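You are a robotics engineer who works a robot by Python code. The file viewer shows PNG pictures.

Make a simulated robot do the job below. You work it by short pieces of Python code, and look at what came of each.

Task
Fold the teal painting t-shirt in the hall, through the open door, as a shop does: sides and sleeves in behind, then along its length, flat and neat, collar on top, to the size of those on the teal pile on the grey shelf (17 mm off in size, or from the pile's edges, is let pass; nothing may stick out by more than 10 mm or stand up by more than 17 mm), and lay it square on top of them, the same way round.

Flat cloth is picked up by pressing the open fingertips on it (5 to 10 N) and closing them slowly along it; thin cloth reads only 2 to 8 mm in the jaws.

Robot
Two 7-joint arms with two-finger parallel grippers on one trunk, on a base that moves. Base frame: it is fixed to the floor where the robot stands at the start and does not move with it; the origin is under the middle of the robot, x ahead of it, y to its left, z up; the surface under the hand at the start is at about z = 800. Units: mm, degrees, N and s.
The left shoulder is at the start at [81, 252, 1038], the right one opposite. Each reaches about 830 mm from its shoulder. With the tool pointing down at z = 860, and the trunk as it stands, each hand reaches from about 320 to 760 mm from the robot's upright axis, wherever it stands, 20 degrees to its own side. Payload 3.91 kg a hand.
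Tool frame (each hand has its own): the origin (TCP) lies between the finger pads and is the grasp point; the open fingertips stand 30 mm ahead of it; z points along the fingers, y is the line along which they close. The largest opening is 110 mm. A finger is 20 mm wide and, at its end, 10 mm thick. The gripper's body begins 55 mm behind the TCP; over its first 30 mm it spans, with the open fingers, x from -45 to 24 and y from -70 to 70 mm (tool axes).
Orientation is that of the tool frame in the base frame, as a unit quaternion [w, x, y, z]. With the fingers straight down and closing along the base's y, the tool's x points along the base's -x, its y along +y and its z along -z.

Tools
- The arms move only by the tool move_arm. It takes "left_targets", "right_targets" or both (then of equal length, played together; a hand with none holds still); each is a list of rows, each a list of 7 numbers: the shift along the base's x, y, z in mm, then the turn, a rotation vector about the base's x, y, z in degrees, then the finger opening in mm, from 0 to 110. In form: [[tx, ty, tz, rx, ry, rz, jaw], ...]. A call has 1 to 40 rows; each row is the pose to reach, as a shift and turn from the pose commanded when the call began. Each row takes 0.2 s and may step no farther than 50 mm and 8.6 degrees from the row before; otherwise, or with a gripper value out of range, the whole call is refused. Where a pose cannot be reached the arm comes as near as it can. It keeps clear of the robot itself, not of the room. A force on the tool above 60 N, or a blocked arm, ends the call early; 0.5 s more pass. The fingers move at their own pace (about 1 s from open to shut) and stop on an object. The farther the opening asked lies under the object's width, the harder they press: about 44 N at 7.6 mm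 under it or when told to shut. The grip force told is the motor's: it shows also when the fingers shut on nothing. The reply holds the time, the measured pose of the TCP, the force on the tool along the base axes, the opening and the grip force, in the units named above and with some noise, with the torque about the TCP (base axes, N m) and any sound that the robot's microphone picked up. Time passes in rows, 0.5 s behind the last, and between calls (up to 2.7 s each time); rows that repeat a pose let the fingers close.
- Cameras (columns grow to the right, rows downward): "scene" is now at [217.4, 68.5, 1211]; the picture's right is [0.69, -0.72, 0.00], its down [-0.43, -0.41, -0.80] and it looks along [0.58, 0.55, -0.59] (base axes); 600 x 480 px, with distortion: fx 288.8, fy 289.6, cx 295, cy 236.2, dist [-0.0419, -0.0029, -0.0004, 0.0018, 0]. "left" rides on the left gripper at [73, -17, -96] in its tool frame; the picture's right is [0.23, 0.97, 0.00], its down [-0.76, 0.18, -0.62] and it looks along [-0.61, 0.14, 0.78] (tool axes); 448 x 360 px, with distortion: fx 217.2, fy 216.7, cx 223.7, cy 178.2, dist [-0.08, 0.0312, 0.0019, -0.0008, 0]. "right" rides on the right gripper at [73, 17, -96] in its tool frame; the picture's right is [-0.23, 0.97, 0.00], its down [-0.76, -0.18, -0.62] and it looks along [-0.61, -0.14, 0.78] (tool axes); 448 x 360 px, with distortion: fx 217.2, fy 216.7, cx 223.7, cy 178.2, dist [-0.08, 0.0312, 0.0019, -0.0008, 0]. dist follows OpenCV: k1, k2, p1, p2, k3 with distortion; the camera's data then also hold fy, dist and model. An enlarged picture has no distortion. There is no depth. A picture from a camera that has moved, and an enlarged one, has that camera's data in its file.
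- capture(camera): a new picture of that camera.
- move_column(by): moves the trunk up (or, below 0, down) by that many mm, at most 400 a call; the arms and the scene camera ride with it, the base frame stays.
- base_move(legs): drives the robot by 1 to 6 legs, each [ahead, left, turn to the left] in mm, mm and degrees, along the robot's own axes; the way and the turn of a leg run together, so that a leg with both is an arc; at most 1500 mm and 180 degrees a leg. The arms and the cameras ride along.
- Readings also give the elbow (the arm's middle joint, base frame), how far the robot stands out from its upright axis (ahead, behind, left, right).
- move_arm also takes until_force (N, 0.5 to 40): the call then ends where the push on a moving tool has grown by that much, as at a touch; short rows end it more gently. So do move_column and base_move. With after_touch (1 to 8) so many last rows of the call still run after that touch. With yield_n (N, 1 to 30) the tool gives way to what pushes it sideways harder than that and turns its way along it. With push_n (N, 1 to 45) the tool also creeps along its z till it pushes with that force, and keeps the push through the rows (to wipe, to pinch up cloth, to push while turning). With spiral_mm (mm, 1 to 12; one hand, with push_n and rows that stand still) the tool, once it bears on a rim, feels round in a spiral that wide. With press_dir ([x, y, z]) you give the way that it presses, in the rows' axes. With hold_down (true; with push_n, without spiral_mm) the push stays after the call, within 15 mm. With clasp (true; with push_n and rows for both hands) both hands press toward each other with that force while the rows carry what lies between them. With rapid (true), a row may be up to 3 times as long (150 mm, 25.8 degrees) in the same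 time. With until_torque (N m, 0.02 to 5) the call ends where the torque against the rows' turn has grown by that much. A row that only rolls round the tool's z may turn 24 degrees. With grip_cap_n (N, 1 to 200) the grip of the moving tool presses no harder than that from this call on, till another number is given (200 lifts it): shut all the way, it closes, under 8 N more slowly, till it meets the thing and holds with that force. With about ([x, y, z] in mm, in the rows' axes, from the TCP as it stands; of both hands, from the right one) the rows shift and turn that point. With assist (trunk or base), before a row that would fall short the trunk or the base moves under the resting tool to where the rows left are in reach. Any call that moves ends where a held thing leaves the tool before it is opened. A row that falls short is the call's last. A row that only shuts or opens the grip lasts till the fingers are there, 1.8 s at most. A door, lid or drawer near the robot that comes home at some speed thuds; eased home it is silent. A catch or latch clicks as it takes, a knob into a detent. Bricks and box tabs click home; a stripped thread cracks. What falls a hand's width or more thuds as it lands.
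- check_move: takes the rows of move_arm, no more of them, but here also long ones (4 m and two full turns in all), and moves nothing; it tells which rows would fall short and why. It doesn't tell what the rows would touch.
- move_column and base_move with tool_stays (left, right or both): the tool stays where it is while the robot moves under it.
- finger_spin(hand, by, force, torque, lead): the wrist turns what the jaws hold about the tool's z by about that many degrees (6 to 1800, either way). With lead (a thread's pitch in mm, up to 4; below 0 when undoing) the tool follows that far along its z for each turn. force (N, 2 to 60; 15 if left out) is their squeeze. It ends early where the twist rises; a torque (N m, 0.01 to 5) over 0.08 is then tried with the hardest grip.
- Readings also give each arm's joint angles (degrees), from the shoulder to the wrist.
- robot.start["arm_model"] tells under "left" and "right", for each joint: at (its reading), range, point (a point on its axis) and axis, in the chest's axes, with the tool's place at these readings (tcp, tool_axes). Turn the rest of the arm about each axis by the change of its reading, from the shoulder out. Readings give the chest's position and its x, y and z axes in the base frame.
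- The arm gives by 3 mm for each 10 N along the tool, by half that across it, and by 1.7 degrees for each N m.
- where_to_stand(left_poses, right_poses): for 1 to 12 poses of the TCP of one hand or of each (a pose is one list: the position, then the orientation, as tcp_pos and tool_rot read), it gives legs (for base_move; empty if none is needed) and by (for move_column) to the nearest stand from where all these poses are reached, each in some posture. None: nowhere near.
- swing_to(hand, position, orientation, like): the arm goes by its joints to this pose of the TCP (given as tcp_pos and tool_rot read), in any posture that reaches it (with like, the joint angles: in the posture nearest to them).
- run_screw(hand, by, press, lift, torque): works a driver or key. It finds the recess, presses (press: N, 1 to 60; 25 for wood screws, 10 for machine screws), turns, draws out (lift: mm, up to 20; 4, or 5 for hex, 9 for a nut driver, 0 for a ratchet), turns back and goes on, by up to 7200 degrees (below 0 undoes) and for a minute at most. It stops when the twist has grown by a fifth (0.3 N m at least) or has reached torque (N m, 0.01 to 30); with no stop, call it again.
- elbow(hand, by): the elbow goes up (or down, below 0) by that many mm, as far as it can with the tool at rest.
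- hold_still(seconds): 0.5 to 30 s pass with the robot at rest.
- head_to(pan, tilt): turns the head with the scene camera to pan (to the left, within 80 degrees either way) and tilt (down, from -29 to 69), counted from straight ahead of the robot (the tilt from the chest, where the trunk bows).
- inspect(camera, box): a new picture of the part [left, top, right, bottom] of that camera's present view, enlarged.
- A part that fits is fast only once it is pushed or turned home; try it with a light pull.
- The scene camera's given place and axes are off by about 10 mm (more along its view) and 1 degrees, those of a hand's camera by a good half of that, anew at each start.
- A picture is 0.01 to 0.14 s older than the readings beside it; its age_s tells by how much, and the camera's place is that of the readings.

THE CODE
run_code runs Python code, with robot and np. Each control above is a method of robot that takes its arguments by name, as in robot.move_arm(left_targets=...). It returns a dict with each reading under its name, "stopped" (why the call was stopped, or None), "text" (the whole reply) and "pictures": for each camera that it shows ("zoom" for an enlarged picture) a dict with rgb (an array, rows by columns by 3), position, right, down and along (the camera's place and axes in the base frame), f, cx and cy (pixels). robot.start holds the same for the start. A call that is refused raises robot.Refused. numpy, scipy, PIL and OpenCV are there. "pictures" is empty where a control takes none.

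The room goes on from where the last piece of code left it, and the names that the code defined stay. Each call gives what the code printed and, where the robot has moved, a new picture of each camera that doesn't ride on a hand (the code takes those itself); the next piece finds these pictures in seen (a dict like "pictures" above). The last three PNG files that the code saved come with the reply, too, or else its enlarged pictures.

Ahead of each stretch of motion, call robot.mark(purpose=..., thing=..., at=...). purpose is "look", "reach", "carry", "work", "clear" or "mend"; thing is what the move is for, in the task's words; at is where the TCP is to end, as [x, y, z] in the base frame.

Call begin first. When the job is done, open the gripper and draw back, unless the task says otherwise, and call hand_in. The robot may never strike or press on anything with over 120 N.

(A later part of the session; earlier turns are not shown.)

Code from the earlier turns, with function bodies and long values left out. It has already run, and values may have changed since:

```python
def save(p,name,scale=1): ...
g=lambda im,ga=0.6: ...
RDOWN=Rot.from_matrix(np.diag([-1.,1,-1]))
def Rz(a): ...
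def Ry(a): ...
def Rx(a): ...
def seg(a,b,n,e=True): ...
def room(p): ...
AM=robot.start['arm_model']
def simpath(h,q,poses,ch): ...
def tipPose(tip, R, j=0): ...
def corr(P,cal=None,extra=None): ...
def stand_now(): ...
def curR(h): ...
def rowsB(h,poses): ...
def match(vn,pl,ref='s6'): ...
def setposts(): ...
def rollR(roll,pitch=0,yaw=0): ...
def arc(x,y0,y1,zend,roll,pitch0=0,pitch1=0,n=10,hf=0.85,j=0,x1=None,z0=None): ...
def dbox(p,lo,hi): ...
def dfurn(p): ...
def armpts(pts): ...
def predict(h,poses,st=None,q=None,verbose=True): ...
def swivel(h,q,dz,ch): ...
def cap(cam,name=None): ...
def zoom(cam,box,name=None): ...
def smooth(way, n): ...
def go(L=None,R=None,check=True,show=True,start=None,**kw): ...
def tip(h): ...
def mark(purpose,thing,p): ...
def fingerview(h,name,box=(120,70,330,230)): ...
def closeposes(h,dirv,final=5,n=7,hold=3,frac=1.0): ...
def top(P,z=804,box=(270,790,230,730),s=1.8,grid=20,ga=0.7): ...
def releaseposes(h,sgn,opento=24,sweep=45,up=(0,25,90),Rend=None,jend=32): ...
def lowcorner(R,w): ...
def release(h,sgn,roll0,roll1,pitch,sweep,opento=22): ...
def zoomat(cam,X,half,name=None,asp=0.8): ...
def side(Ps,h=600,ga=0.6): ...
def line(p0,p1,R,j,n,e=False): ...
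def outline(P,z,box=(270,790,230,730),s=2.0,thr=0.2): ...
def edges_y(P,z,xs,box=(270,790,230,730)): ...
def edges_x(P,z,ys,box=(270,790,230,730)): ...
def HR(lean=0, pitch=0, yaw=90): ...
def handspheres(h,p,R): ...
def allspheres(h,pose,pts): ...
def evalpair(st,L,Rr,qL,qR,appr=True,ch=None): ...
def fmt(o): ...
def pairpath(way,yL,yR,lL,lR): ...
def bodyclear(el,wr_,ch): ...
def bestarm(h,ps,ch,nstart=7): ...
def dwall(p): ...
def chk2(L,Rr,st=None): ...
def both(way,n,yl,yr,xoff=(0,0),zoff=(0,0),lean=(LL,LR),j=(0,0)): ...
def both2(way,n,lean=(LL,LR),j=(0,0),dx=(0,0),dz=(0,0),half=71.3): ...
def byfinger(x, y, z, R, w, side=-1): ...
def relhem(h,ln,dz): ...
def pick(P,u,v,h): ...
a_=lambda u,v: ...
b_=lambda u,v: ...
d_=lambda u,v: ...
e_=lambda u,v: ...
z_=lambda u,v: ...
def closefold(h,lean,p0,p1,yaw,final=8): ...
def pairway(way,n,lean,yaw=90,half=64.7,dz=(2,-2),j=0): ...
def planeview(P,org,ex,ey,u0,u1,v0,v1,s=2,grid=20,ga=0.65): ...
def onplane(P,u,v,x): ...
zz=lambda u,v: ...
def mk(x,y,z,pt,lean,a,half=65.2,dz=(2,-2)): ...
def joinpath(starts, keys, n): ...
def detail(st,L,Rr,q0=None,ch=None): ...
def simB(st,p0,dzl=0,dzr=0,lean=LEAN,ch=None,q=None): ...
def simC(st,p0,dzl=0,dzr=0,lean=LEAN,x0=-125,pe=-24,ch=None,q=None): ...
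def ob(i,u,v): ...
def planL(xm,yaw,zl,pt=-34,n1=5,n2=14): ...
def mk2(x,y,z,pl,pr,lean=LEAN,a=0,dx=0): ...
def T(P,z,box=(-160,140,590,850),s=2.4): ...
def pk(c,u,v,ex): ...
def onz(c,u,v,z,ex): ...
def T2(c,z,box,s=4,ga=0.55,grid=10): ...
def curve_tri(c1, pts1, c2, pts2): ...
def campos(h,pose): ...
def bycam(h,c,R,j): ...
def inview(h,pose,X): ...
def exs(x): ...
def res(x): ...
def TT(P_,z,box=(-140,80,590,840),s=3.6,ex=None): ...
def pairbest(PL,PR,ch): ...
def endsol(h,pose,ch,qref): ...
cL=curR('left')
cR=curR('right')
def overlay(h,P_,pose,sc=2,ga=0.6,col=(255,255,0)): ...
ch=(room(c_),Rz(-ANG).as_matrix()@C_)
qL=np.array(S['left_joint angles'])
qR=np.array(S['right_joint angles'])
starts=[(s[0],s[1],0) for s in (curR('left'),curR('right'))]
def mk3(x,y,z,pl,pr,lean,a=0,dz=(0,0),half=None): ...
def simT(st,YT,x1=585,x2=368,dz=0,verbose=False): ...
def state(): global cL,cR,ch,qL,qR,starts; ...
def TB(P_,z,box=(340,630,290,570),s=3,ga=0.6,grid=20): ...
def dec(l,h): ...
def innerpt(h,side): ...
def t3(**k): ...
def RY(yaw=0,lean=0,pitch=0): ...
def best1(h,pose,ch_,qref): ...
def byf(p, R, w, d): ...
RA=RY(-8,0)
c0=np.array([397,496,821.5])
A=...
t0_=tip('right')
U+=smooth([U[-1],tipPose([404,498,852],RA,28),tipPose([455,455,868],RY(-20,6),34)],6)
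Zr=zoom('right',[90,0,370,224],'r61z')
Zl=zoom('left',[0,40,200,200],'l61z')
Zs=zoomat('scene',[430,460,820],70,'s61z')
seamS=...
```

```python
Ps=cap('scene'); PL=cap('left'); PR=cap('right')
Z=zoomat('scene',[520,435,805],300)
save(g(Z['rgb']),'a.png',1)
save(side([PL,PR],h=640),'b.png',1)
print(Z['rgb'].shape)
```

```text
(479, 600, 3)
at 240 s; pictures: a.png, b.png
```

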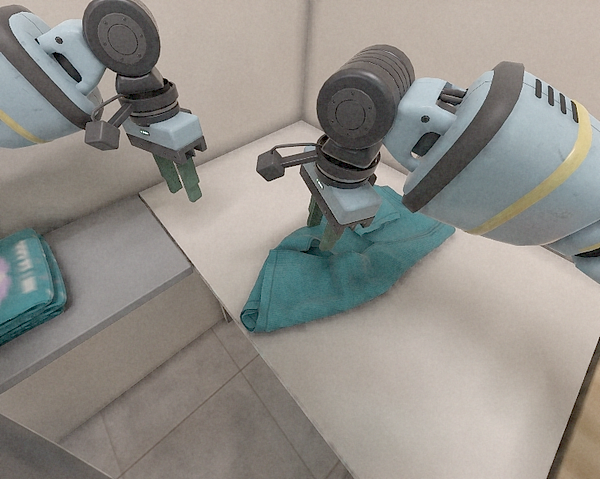

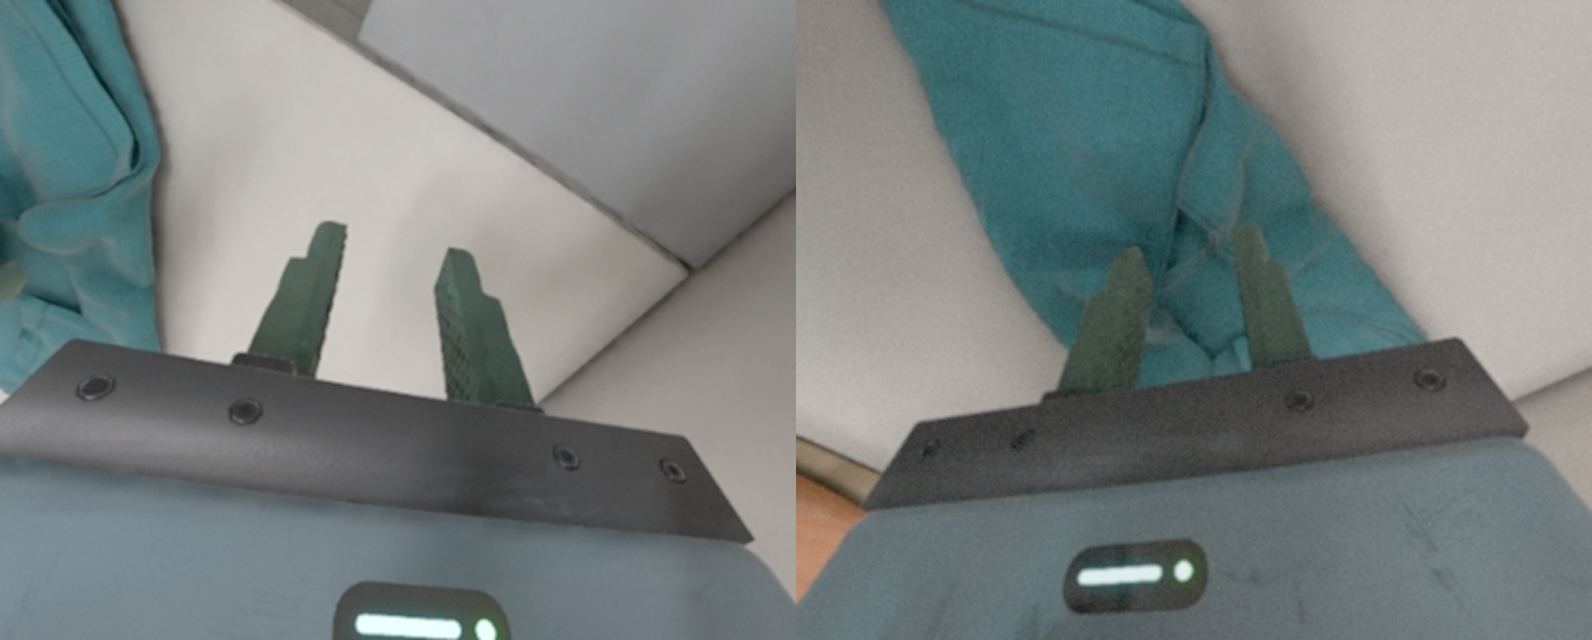

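```python
Z=zoomat('scene',[450,440,815],115)
ZR=zoom('right',[40,0,340,240]); ZL=zoom('left',[0,0,200,260])
save(g(Z['rgb']),'a.png',1.8)
save(g(ZR['rgb']),'b.png',2.4)
save(g(ZL['rgb']),'c.png',2.4)
print(Z['rgb'].shape,ZR['rgb'].shape,ZL['rgb'].shape)
for h in('left','right'): print(tip(h),curR(h)[2])
```

```text
(479, 600, 3) (358, 448, 3) (358, 448, 3)
[334.9 640.8 899.2] 36.0
[454.3 455.9 867.4] 35.0
at 240 s; pictures: a.png, b.png, c.png
```

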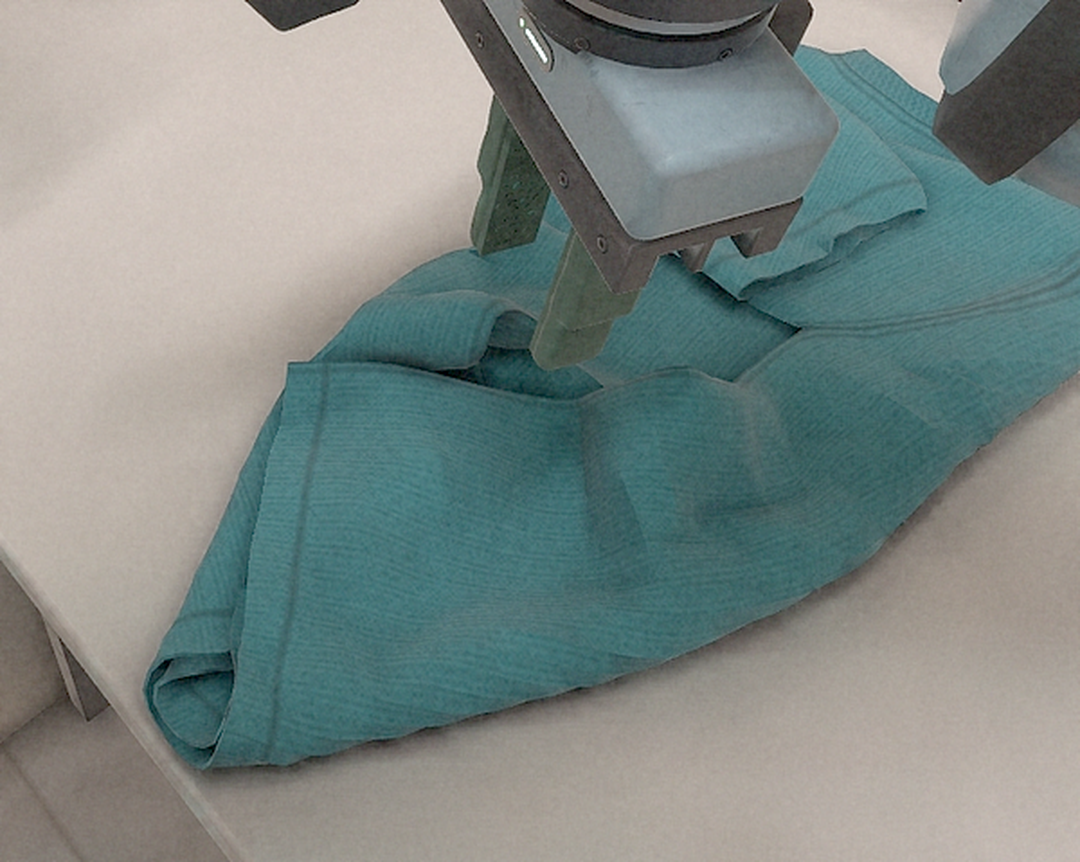

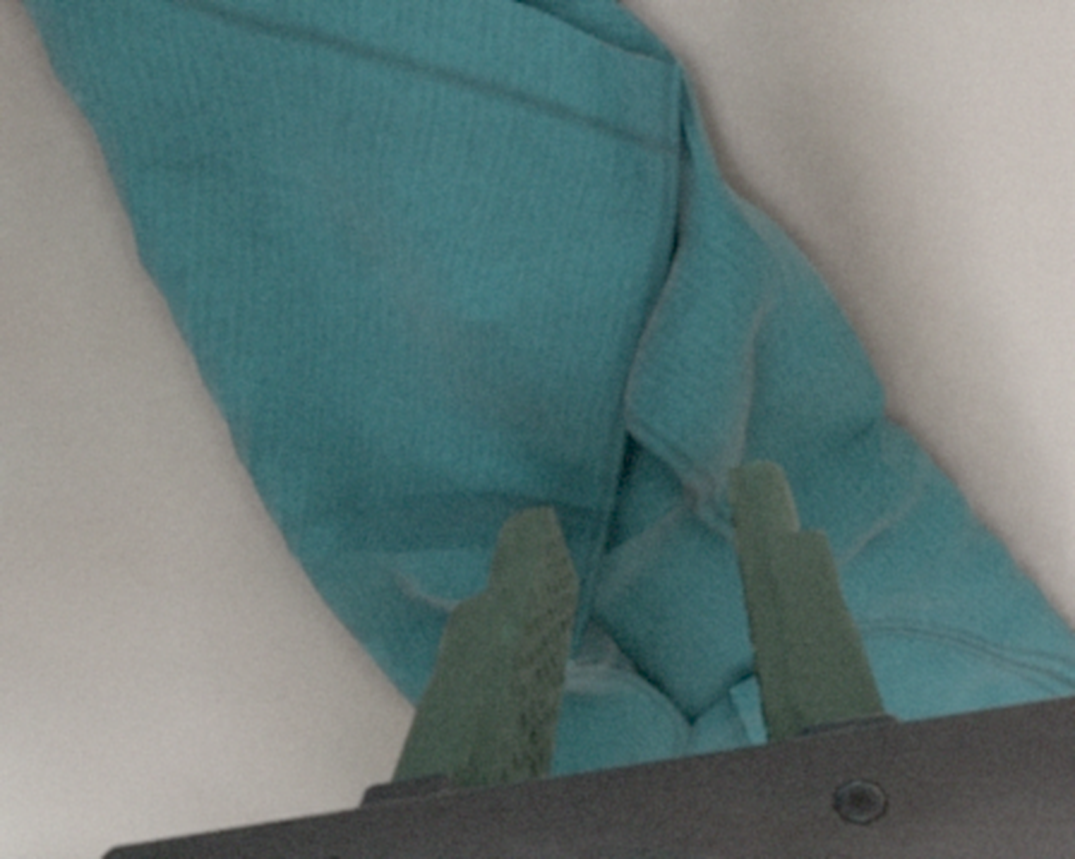

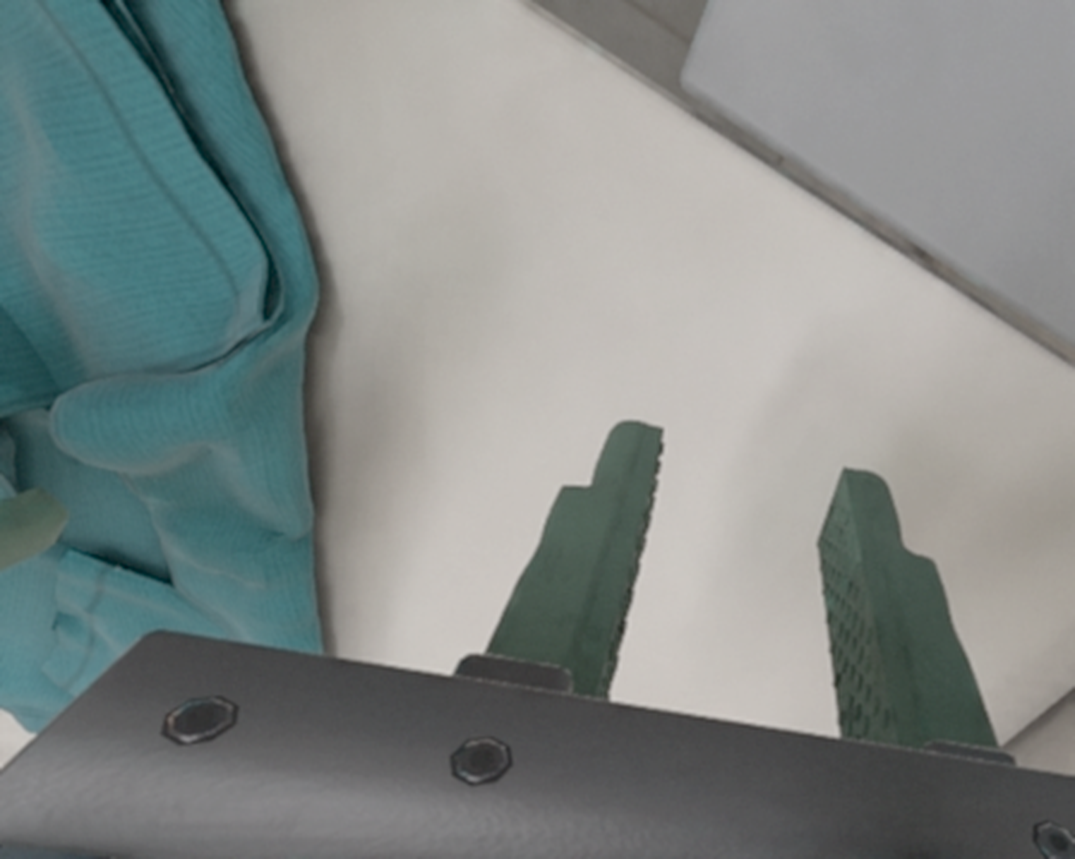

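```python
Zs2=zoomat('scene',[495,415,825],52)
ZR2=zoom('right',[165,140,265,220])
ZL2=zoom('left',[0,80,90,200])
save(g(Zs2['rgb']),'a.png',1.8); save(g(ZR2['rgb']),'b.png',2.4); save(g(ZL2['rgb']),'c.png',2.4)
print(Zs2['rgb'].shape,ZR2['rgb'].shape,ZL2['rgb'].shape)
PZ={'s':(Z,862),'r':(ZR,859),'l':(ZL,859)}; EX={}
print('corner',t3(s=(290,363),r=(680,65),l=(275,322)))
print('armpit?',t3(s=(800,330),r=(690,720)))
print(curve_tri('s',[(400,365),(470,380),(575,400),(600,390),(630,378),(690,367),(735,381),(765,357)],'r',[(680,65),(678,240),(635,370),(615,510),(597,600),(580,650),(575,665),(610,665),(650,680),(690,720)]))
state(); print(qR,AM['right']['range'],stand_now())
print('scene cam',room(corr(Z)['position']),'right cam',room(corr(ZR)['position']),'left',room(corr(ZL)['position']))
```

```text
(479, 600, 3) (358, 448, 3) (358, 448, 3)
corner (array([395.7, 506.9, 827.6]), array([1.5, 0.3, 1.2]))
armpit? (array([561.4, 411.4, 801.5]), array([1.4, 1.4]))
[([425.9, 483.2, 826.4], 0.2), ([441.4, 464.9, 823.0], 0.7), ([469.8, 440.1, 812.3], 0.5), ([474.2, 434.5, 819.9], 0.5), ([479.0, 427.5, 830.1], 0.1), ([489.0, 413.2, 842.5], 0.1), ([518.7, 409.6, 811.6], 0.1), ([541.3, 411.7, 803.8], 0.1)]
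[119.6   3.7 -76.2  83.7  82.4 -97.2 128. ] [[-66.0, 170.0], [-23.0, 147.0], [-147.0, 147.0], [2.0, 144.0], [-164.0, 164.0], [-115.0, 115.0], [-172.0, 172.0]] (np.float64(40.44636708826014), np.float64(144.7518268947294), 29.6)
scene cam [ 232.4  293.2 1194.3] right cam [ 389.5  484.9 1002.9] left [ 270.4  618.9 1027.4]
at 240 s; pictures: a.png, b.png, c.png
```

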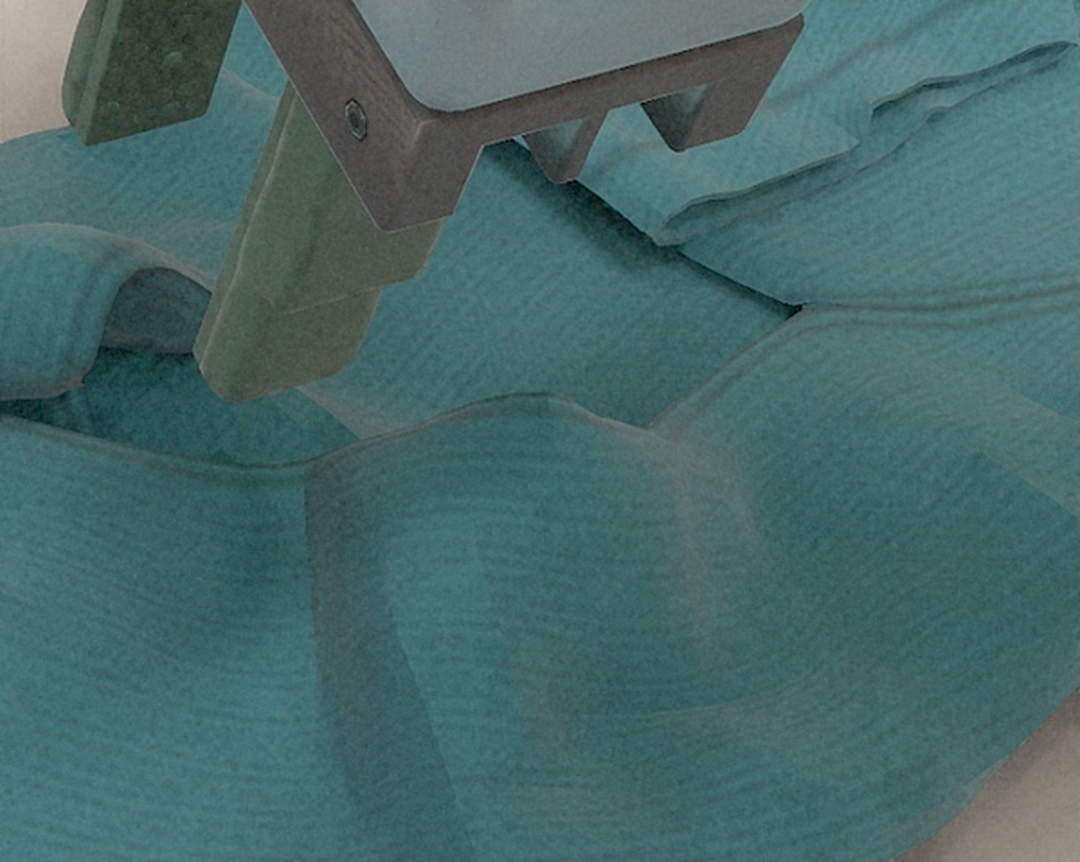

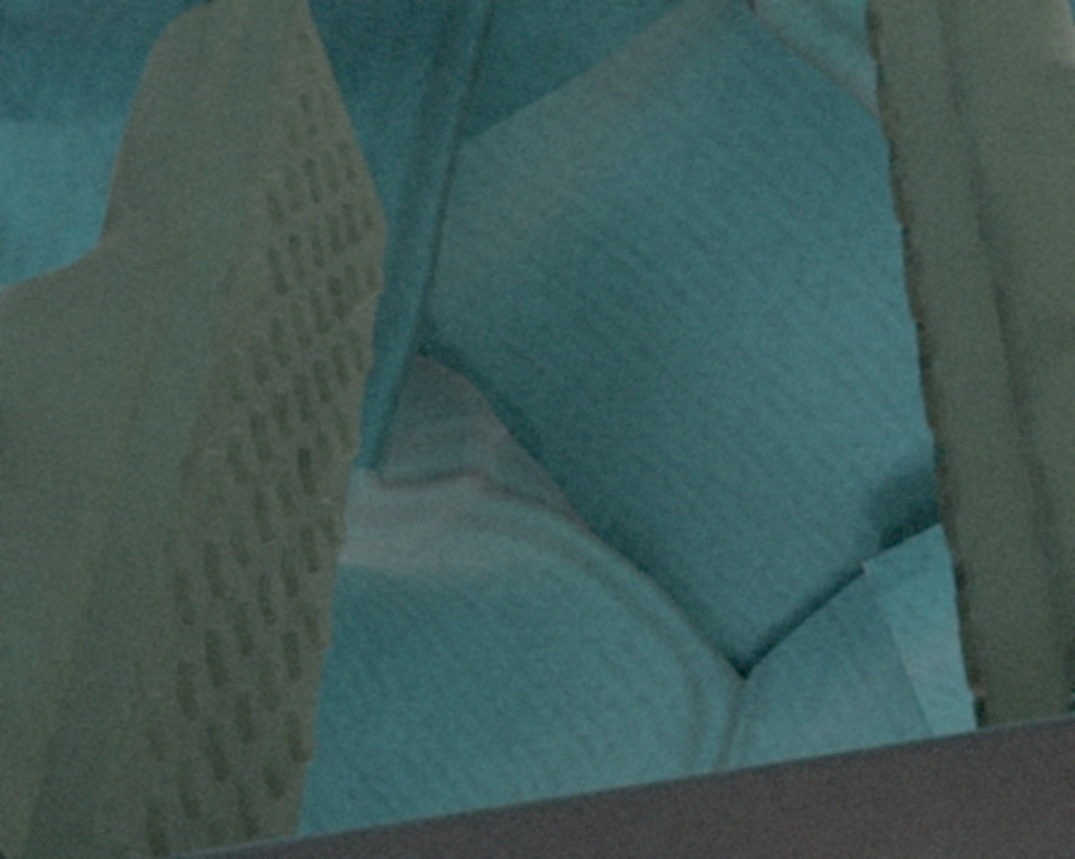

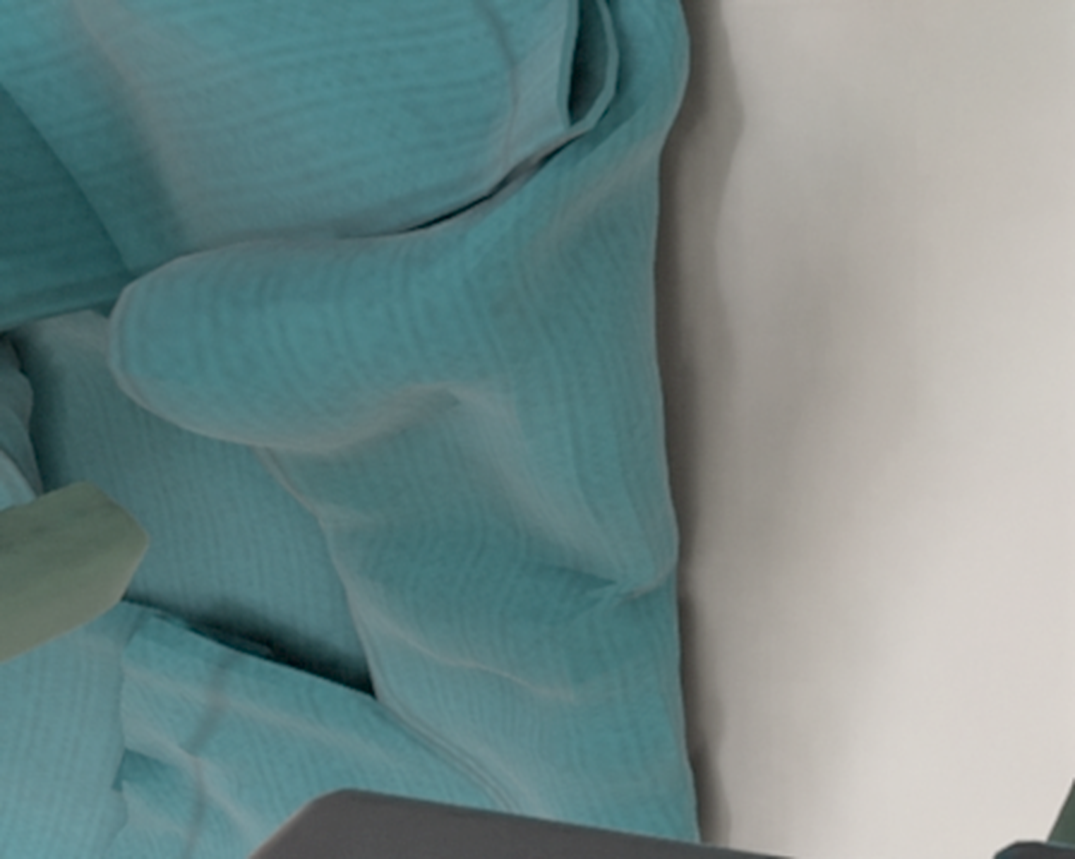

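```python
def RL(yaw=0,lean=0,pitch=0): return Rz(yaw)*Ry(-pitch)*Rx(lean)*RDOWN
state()
for yaw,lean in[(-31,0),(-31,-10),(-31,-20),(-31,-30),(-15,-20),(-15,-30),(0,-30)]:
    for pt in(0,15):
        R_=RL(yaw,lean,pt); ps=tipPose([484,406,828],R_,40)
        o=simpath('right',qR,seg(cR,ps,8),ch); b=best1('right',ps,ch,qR)
        print('fin',yaw,lean,pt,'err',round(o[-1][1],1),round(o[-1][2],1),np.round(o[-1][0]),'| best',None if b is None else (np.round(b['q']),round(b['jm']),np.round(b['el'])))
for yaw in(59,40,-121):
    R_=RL(yaw); ps=tipPose([484,406,822],R_,70)
    o=simpath('right',qR,seg(cR,ps,16),ch); print('pleat',yaw,'err',round(o[-1][1],1),round(o[-1][2],1),np.round(o[-1][0]))
for yaw,lean in[(-31,-20),(-31,-35),(-15,-35)]:
    R_=RL(yaw,lean,0); ps=tipPose([484,406,828],R_,40)
    o=simpath('left',qL,seg(cL,ps,12),ch); print('left fin',yaw,lean,'err',round(o[-1][1],1),round(o[-1][2],1),np.round(o[-1][0]))
print(qL)
```

```text
fin -31 0 0 err 0.0 0.0 [ 116.   10.  -79.   87.   82. -100.  137.] | best (array([130.,  11., -96.,  87.,  97., -85., 137.]), 30, array([ 538.,  103., 1071.]))
fin -31 0 15 err 0.1 0.0 [ 121.    4.  -86.   86.   77. -106.  141.] | best (array([ 135.,    3., -103.,   86.,   93.,  -90.,  142.]), 25, array([ 513.,  142., 1096.]))
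fin -31 -10 0 err 0.1 0.0 [ 117.    5.  -79.   76.   88. -106.  132.] | best (array([ 133.,    4., -103.,   75.,  109.,  -89.,  129.]), 26, array([ 520.,  133., 1087.]))
fin -31 -10 15 err 0.1 0.0 [ 121.   -1.  -86.   74.   83. -111.  136.] | best (array([ 138.,   -4., -109.,   74.,  106.,  -93.,  135.]), 19, array([ 492.,  169., 1107.]))
fin -31 -20 0 err 0.2 0.0 [ 118.   -1.  -80.   62.   92. -112.  126.] | best (array([ 134.,   -3., -109.,   62.,  119.,  -95.,  121.]), 20, array([ 497.,  168., 1088.]))
fin -31 -20 15 err 0.0 0.0 [ 123.   -7.  -91.   60.   91. -114.  131.] | best (array([ 135.,   -9., -112.,   60.,  112., -101.,  128.]), 14, array([ 472.,  196., 1091.]))
fin -31 -30 0 err 0.0 0.0 [ 124.   -9.  -94.   45.  106. -114.  117.] | best (array([ 134.,  -12., -119.,   44.,  131., -104.,  111.]), 11, array([ 463.,  207., 1078.]))
fin -31 -30 15 err 0.0 0.0 [ 128.  -16. -107.   43.  108. -114.  121.] | best (array([ 132.,  -18., -118.,   42.,  120., -110.,  119.]), 5, array([ 441.,  228., 1070.]))
fin -15 -20 0 err 0.2 0.0 [ 119.   -3.  -83.   63.   90. -113.  111.] | best (array([ 136.,   -5., -111.,   63.,  117.,  -96.,  107.]), 18, array([ 488.,  176., 1096.]))
fin -15 -20 15 err 0.1 0.0 [ 123.   -6.  -90.   66.   85. -114.  119.] | best (array([ 136.,   -9., -111.,   66.,  107.,  -99.,  117.]), 14, array([ 474.,  193., 1097.]))
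fin -15 -30 0 err 0.0 0.0 [ 126.  -11.  -99.   46.  104. -114.  103.] | best (array([ 133.,  -14., -116.,   46.,  122., -106.,   99.]), 9, array([ 456.,  214., 1076.]))
fin -15 -30 15 err 0.0 0.0 [ 128.  -15. -104.   51.  100. -114.  112.] | best (array([ 134.,  -17., -117.,   51.,  113., -107.,  110.]), 6, array([ 443.,  225., 1080.]))
fin 0 -30 0 err 0.0 0.0 [ 126.  -12.  -99.   51.   99. -114.   92.] | best (array([ 134.,  -14., -114.,   51.,  115., -106.,   90.]), 9, array([ 454.,  215., 1080.]))
fin 0 -30 15 err 0.0 0.0 [ 127.  -12. -101.   60.   91. -114.  104.] | best (array([ 134.,  -14., -112.,   60.,  103., -107.,  103.]), 8, array([ 453.,  216., 1083.]))
pleat 59 err 0.0 0.0 [118.  10. -82.  87.  84. -97.  47.]
pleat 40 err 0.0 0.0 [118.  10. -81.  87.  84. -97.  66.]
pleat -121 err 89.0 11.8 [  74.  -22.  -18.   80.   -5. -114.  171.]
left fin -31 -20 err 0.0 0.0 [ 113.   12.  -73.   76.   96. -101.    4.]
left fin -31 -35 err 0.0 0.0 [ 110.   10.  -70.   64.  105. -104.   -3.]
left fin -15 -35 err 0.0 0.0 [107.  17. -68.  75. 105. -95.  13.]
[ 117.2   53.8  -67.2  105.1   94.5 -106.4   37.4]
at 240 s; pictures: none, as the robot has not moved
```

```python
state()
RG=RL(-31,-23,0); fG=RG.apply([0,0,1]); TG=np.array([482.5,405.5,820.])
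pre=tipPose(TG-33*fG,RG,40)
mid=tipPose([472,436,868],RL(-26,-9,0),38)
path=smooth([cR,mid,pre],7)
mark('mend','near side flap of the t-shirt',tipPose(TG,RG)[0])
r=go(R=path)
PR=cap('right'); Zs2=zoomat('scene',[490,420,830],70)
save(overlay('right',PR,tipPose(TG,RG,40),sc=2.6),'b.png'); save(g(Zs2['rgb']),'a.png',1.6)
```

```text
right err 0.0 wall 191 furn 136 jm 1 q [ 123.   -6.  -84.   51.   97. -114.  121.] elbow [ 488.  185. 1034.]
t 242.3 stopped: None
  left [260.1, 676.4, 929.2] [-0.002, -0.188, 0.982, -0.033] F [-0.6, -0.1, 0.3] w 36.0 g 0.2 elb [-33.1, 733.0, 1025.0] q [117.0, 53.8, -67.4, 105.1, 94.4, -106.2, 37.3]
  right [443.6, 479.8, 877.8] [-0.04, 0.207, 0.958, -0.195] F [0.9, 1.0, 1.4] w 37.8 g 0.1 elb [462.0, 238.8, 1059.0] q [127.7, -6.2, -95.1, 51.3, 107.5, -108.5, 119.4]
  base [23.8, 148.3, 36.1] out [660.0, 320.0, 580.0, 310.0] chest [74.8, 186.9, 1049.6] head [20.0, 48.1]
  >> right joints allow a turn about the tool's z of: [50.0, -290.0]
at 242 s; pictures: scene, b.png, a.png
```

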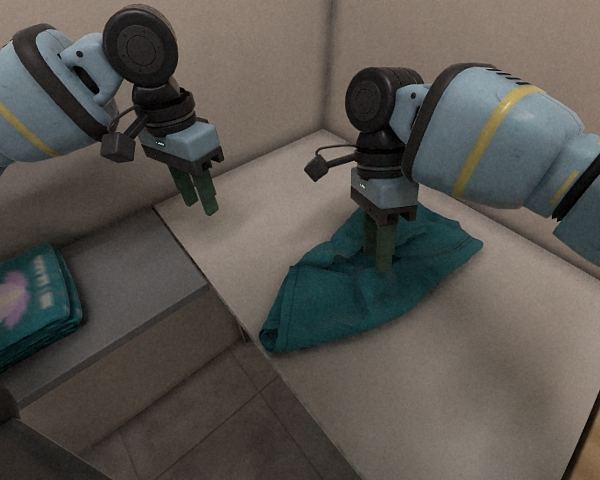

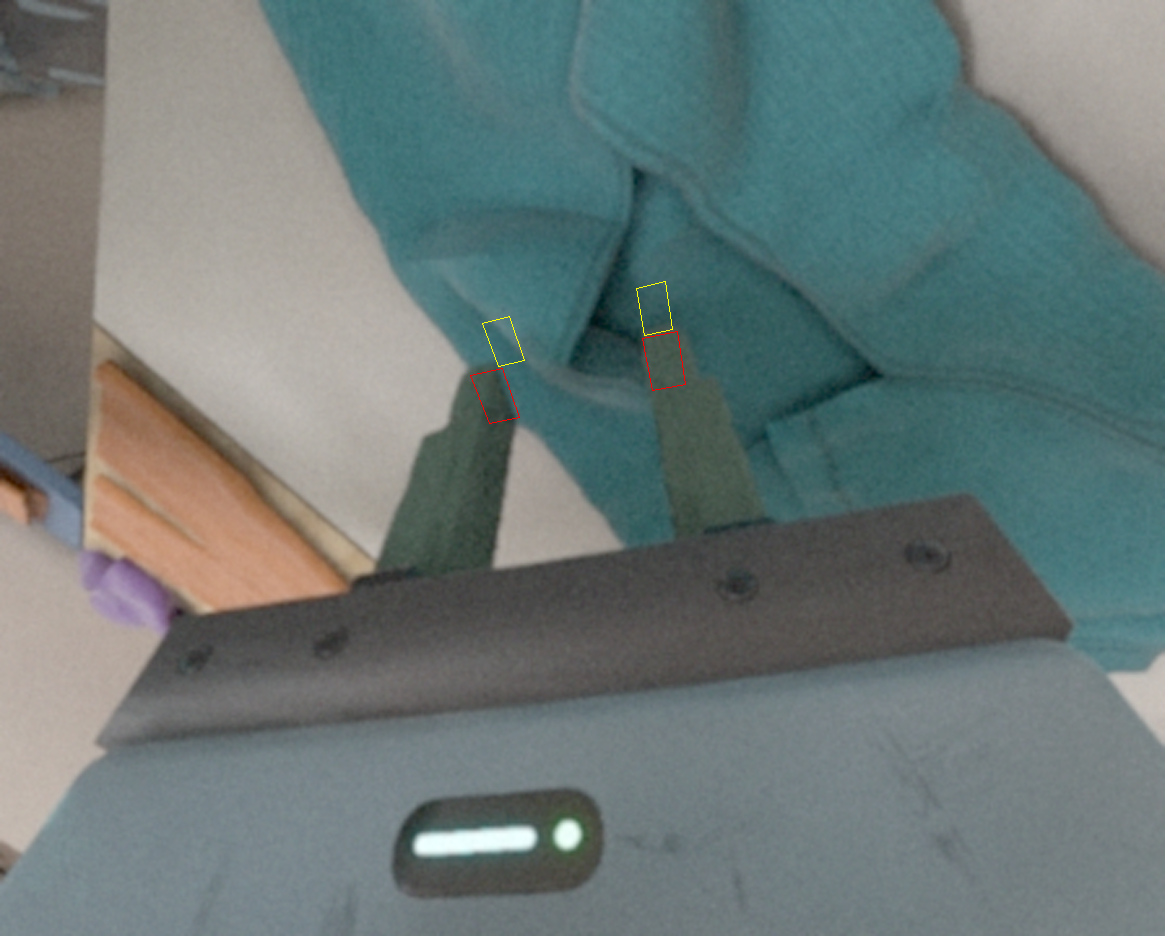

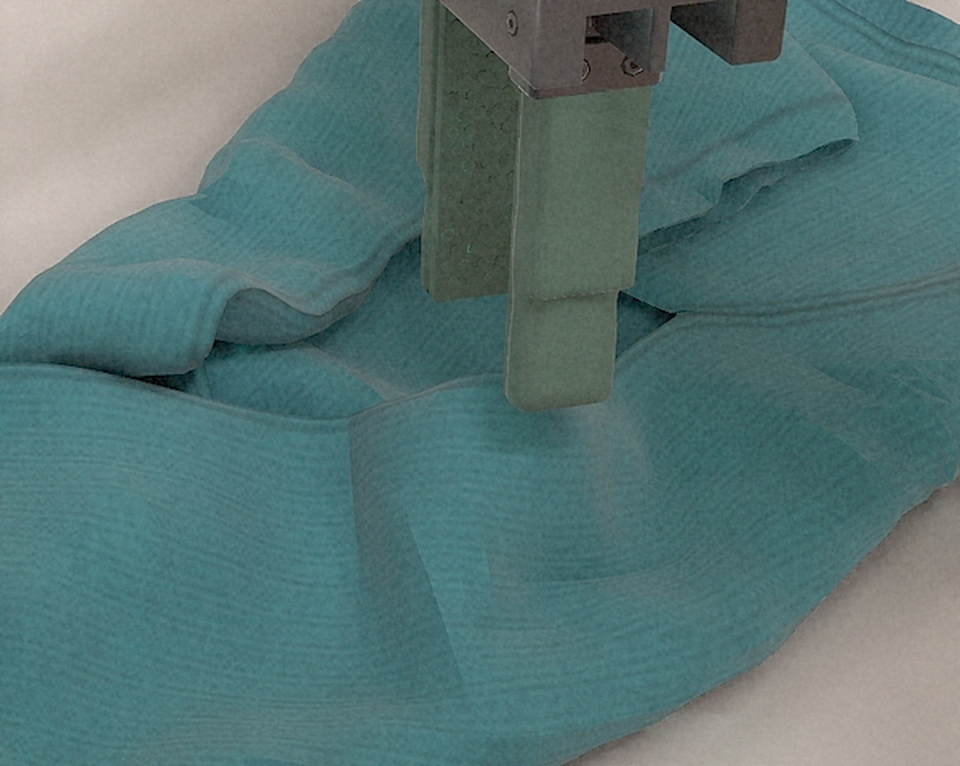

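```python
state()
tg=tipPose(TG-1*fG,RG,40)
path=seg((cR[0],cR[1],40),tg,4)+[(tg[0],tg[1],j) for j in(30,20,10,0,0)]
r=go(R=path)
PR=cap('right'); Zs2=zoomat('scene',[470,430,830],95)
save(g(PR['rgb']),'b.png',2.4); save(g(Zs2['rgb']),'a.png',1.6)
```

```text
right err 0.1 wall 193 furn 141 jm 7 q [ 125.   -3.  -96.   57.  107. -105.  122.] elbow [ 497.  173. 1044.]
t 247.0 stopped: None
  left [260.1, 676.5, 929.2] [-0.002, -0.188, 0.982, -0.033] F [-0.2, -0.2, 0.6] w 36.0 g 0.1 elb [-33.1, 733.0, 1025.0] q [117.0, 53.8, -67.4, 105.1, 94.4, -106.2, 37.3]
  right [439.1, 468.6, 848.3] [-0.043, 0.211, 0.956, -0.198] F [0.7, 1.0, 1.4] w 2.8 g 18.3 elb [474.0, 228.9, 1042.0] q [124.8, -3.6, -95.6, 56.7, 106.3, -105.9, 122.4]
  base [23.8, 148.4, 36.1] out [650.0, 320.0, 580.0, 310.0] chest [74.9, 186.9, 1049.6] head [20.0, 48.1]
  >> right joints allow a turn about the tool's z of: [50.0, -290.0]
at 247 s; pictures: scene, b.png, a.png
```

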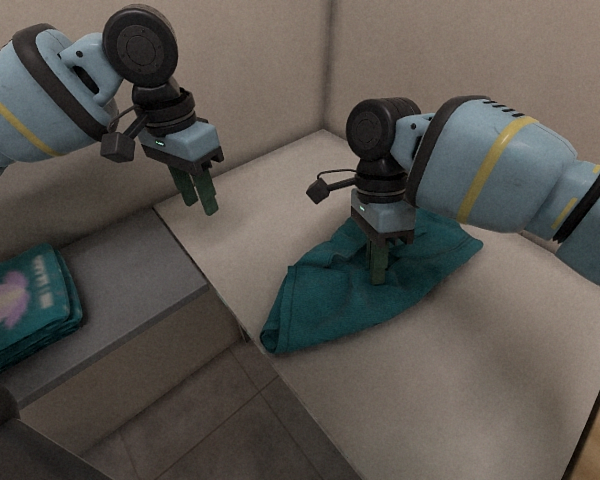

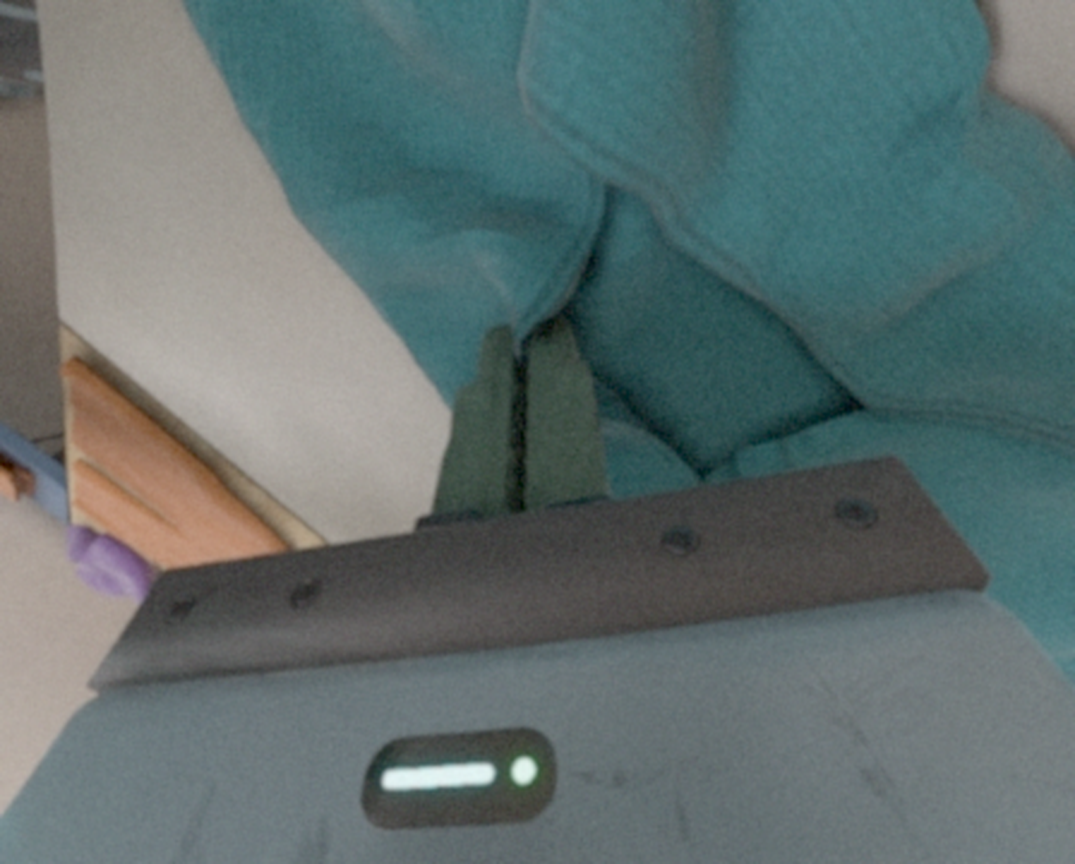

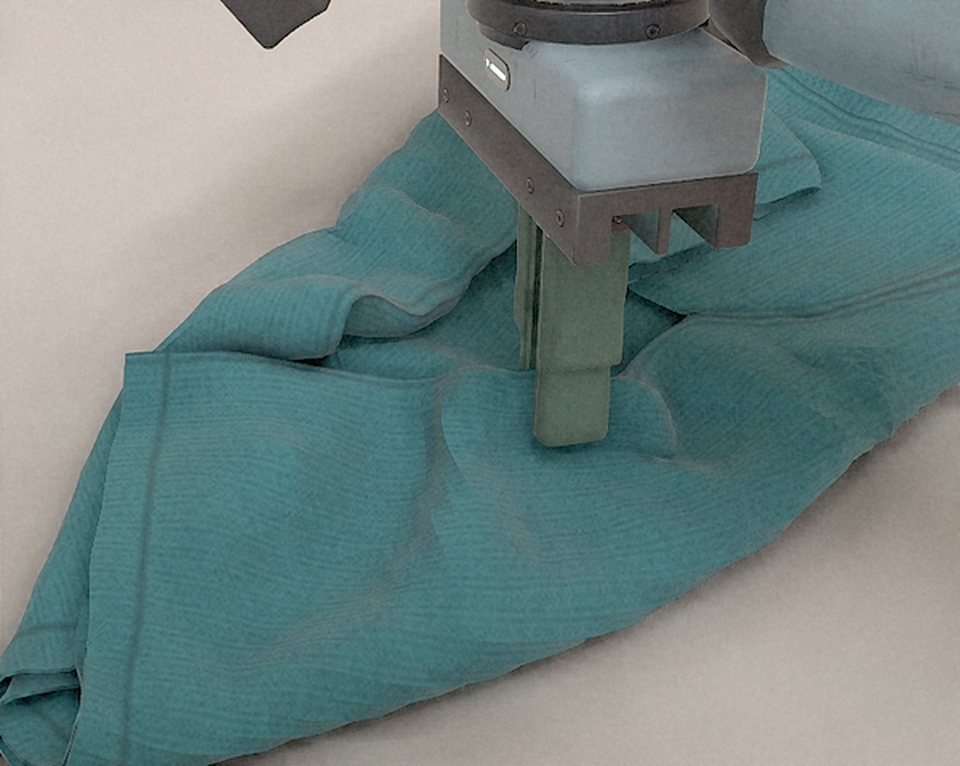

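```python
state()
k1=tipPose([474,402,862],RL(-24,-16,0),0); k2=tipPose([458,378,905],RL(-8,2,0),0)
path=smooth([starts[1],k1,k2],10)
mark('mend','near side flap of the t-shirt',k2[0])
r=go(R=path)
PR=cap('right'); PL=cap('left'); Z=zoomat('scene',[450,420,840],135)
save(g(Z['rgb']),'a.png',1.8); save(side([PL,PR],h=640),'b.png')
```

```text
right err 0.2 wall 169 furn 149 jm 10 q [133.  15. -87.  97.  99. -93. 120.] elbow [ 545.   76. 1095.]
t 249.5 stopped: None
  left [260.0, 676.5, 929.1] [-0.002, -0.188, 0.982, -0.033] F [-0.4, 0.0, 0.3] w 36.0 g 0.0 elb [-31.9, 733.0, 1024.0] q [117.2, 53.8, -67.2, 105.1, 94.5, -106.4, 37.4]
  right [412.3, 426.6, 935.2] [-0.001, 0.011, 1.0, 0.019] F [0.2, -0.3, -0.2] w 2.8 g 18.7 elb [533.0, 136.8, 1095.0] q [133.6, 15.3, -86.7, 97.1, 99.3, -92.6, 119.9]
  base [23.8, 148.3, 36.1] out [560.0, 320.0, 580.0, 370.0] chest [75.2, 187.4, 1048.1] head [20.0, 48.1]
  >> right joints allow a turn about the tool's z of: [50.0, -290.0]
at 250 s; pictures: scene, a.png, b.png
```

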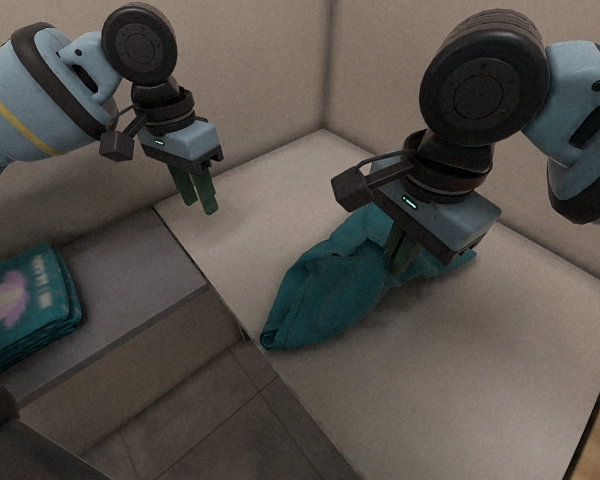

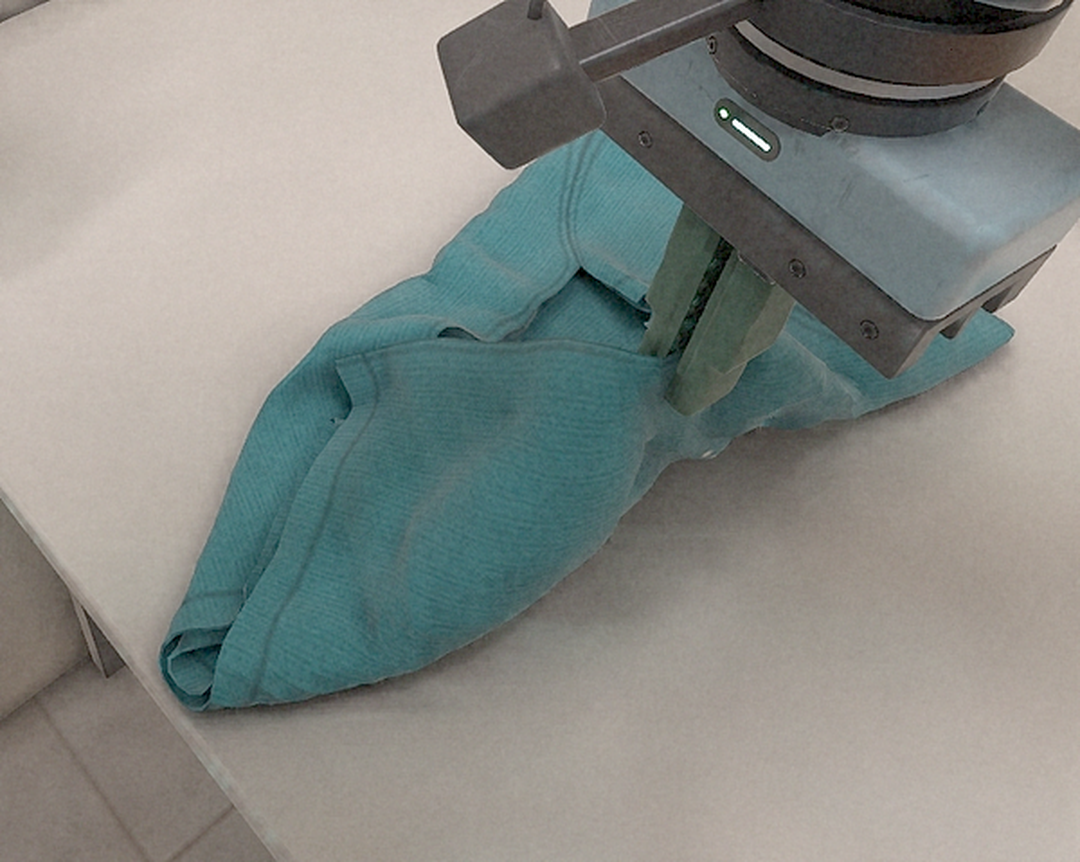

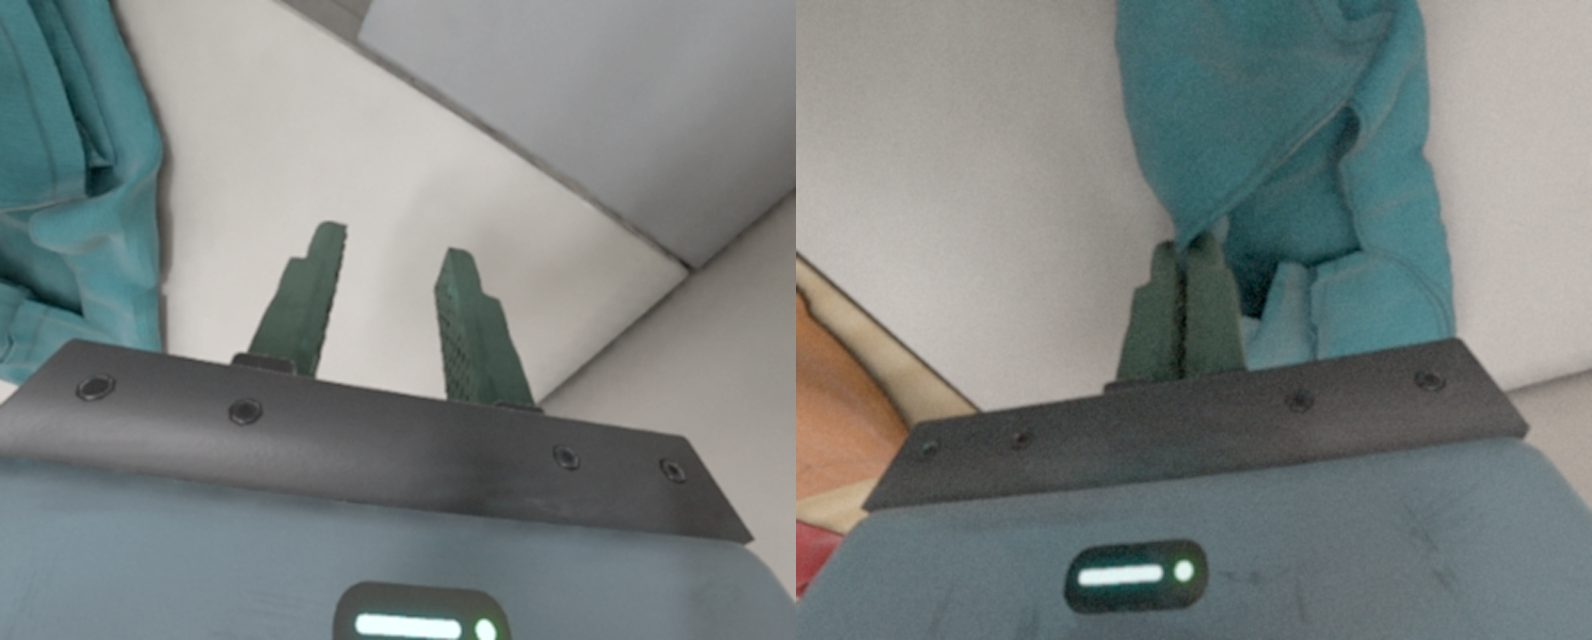

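```python
Zs2=zoomat('scene',[385,480,830],50)
ZR2=zoom('right',[270,0,370,80]); ZL2=zoom('left',[0,30,110,140])
save(g(Zs2['rgb']),'a.png',1.8); save(g(ZR2['rgb']),'b.png',2.4); save(g(ZL2['rgb']),'c.png',2.4)
print(Zs2['rgb'].shape,ZR2['rgb'].shape,ZL2['rgb'].shape)
```

```text
(479, 600, 3) (358, 448, 3) (358, 448, 3)
at 250 s; pictures: a.png, b.png, c.png
```

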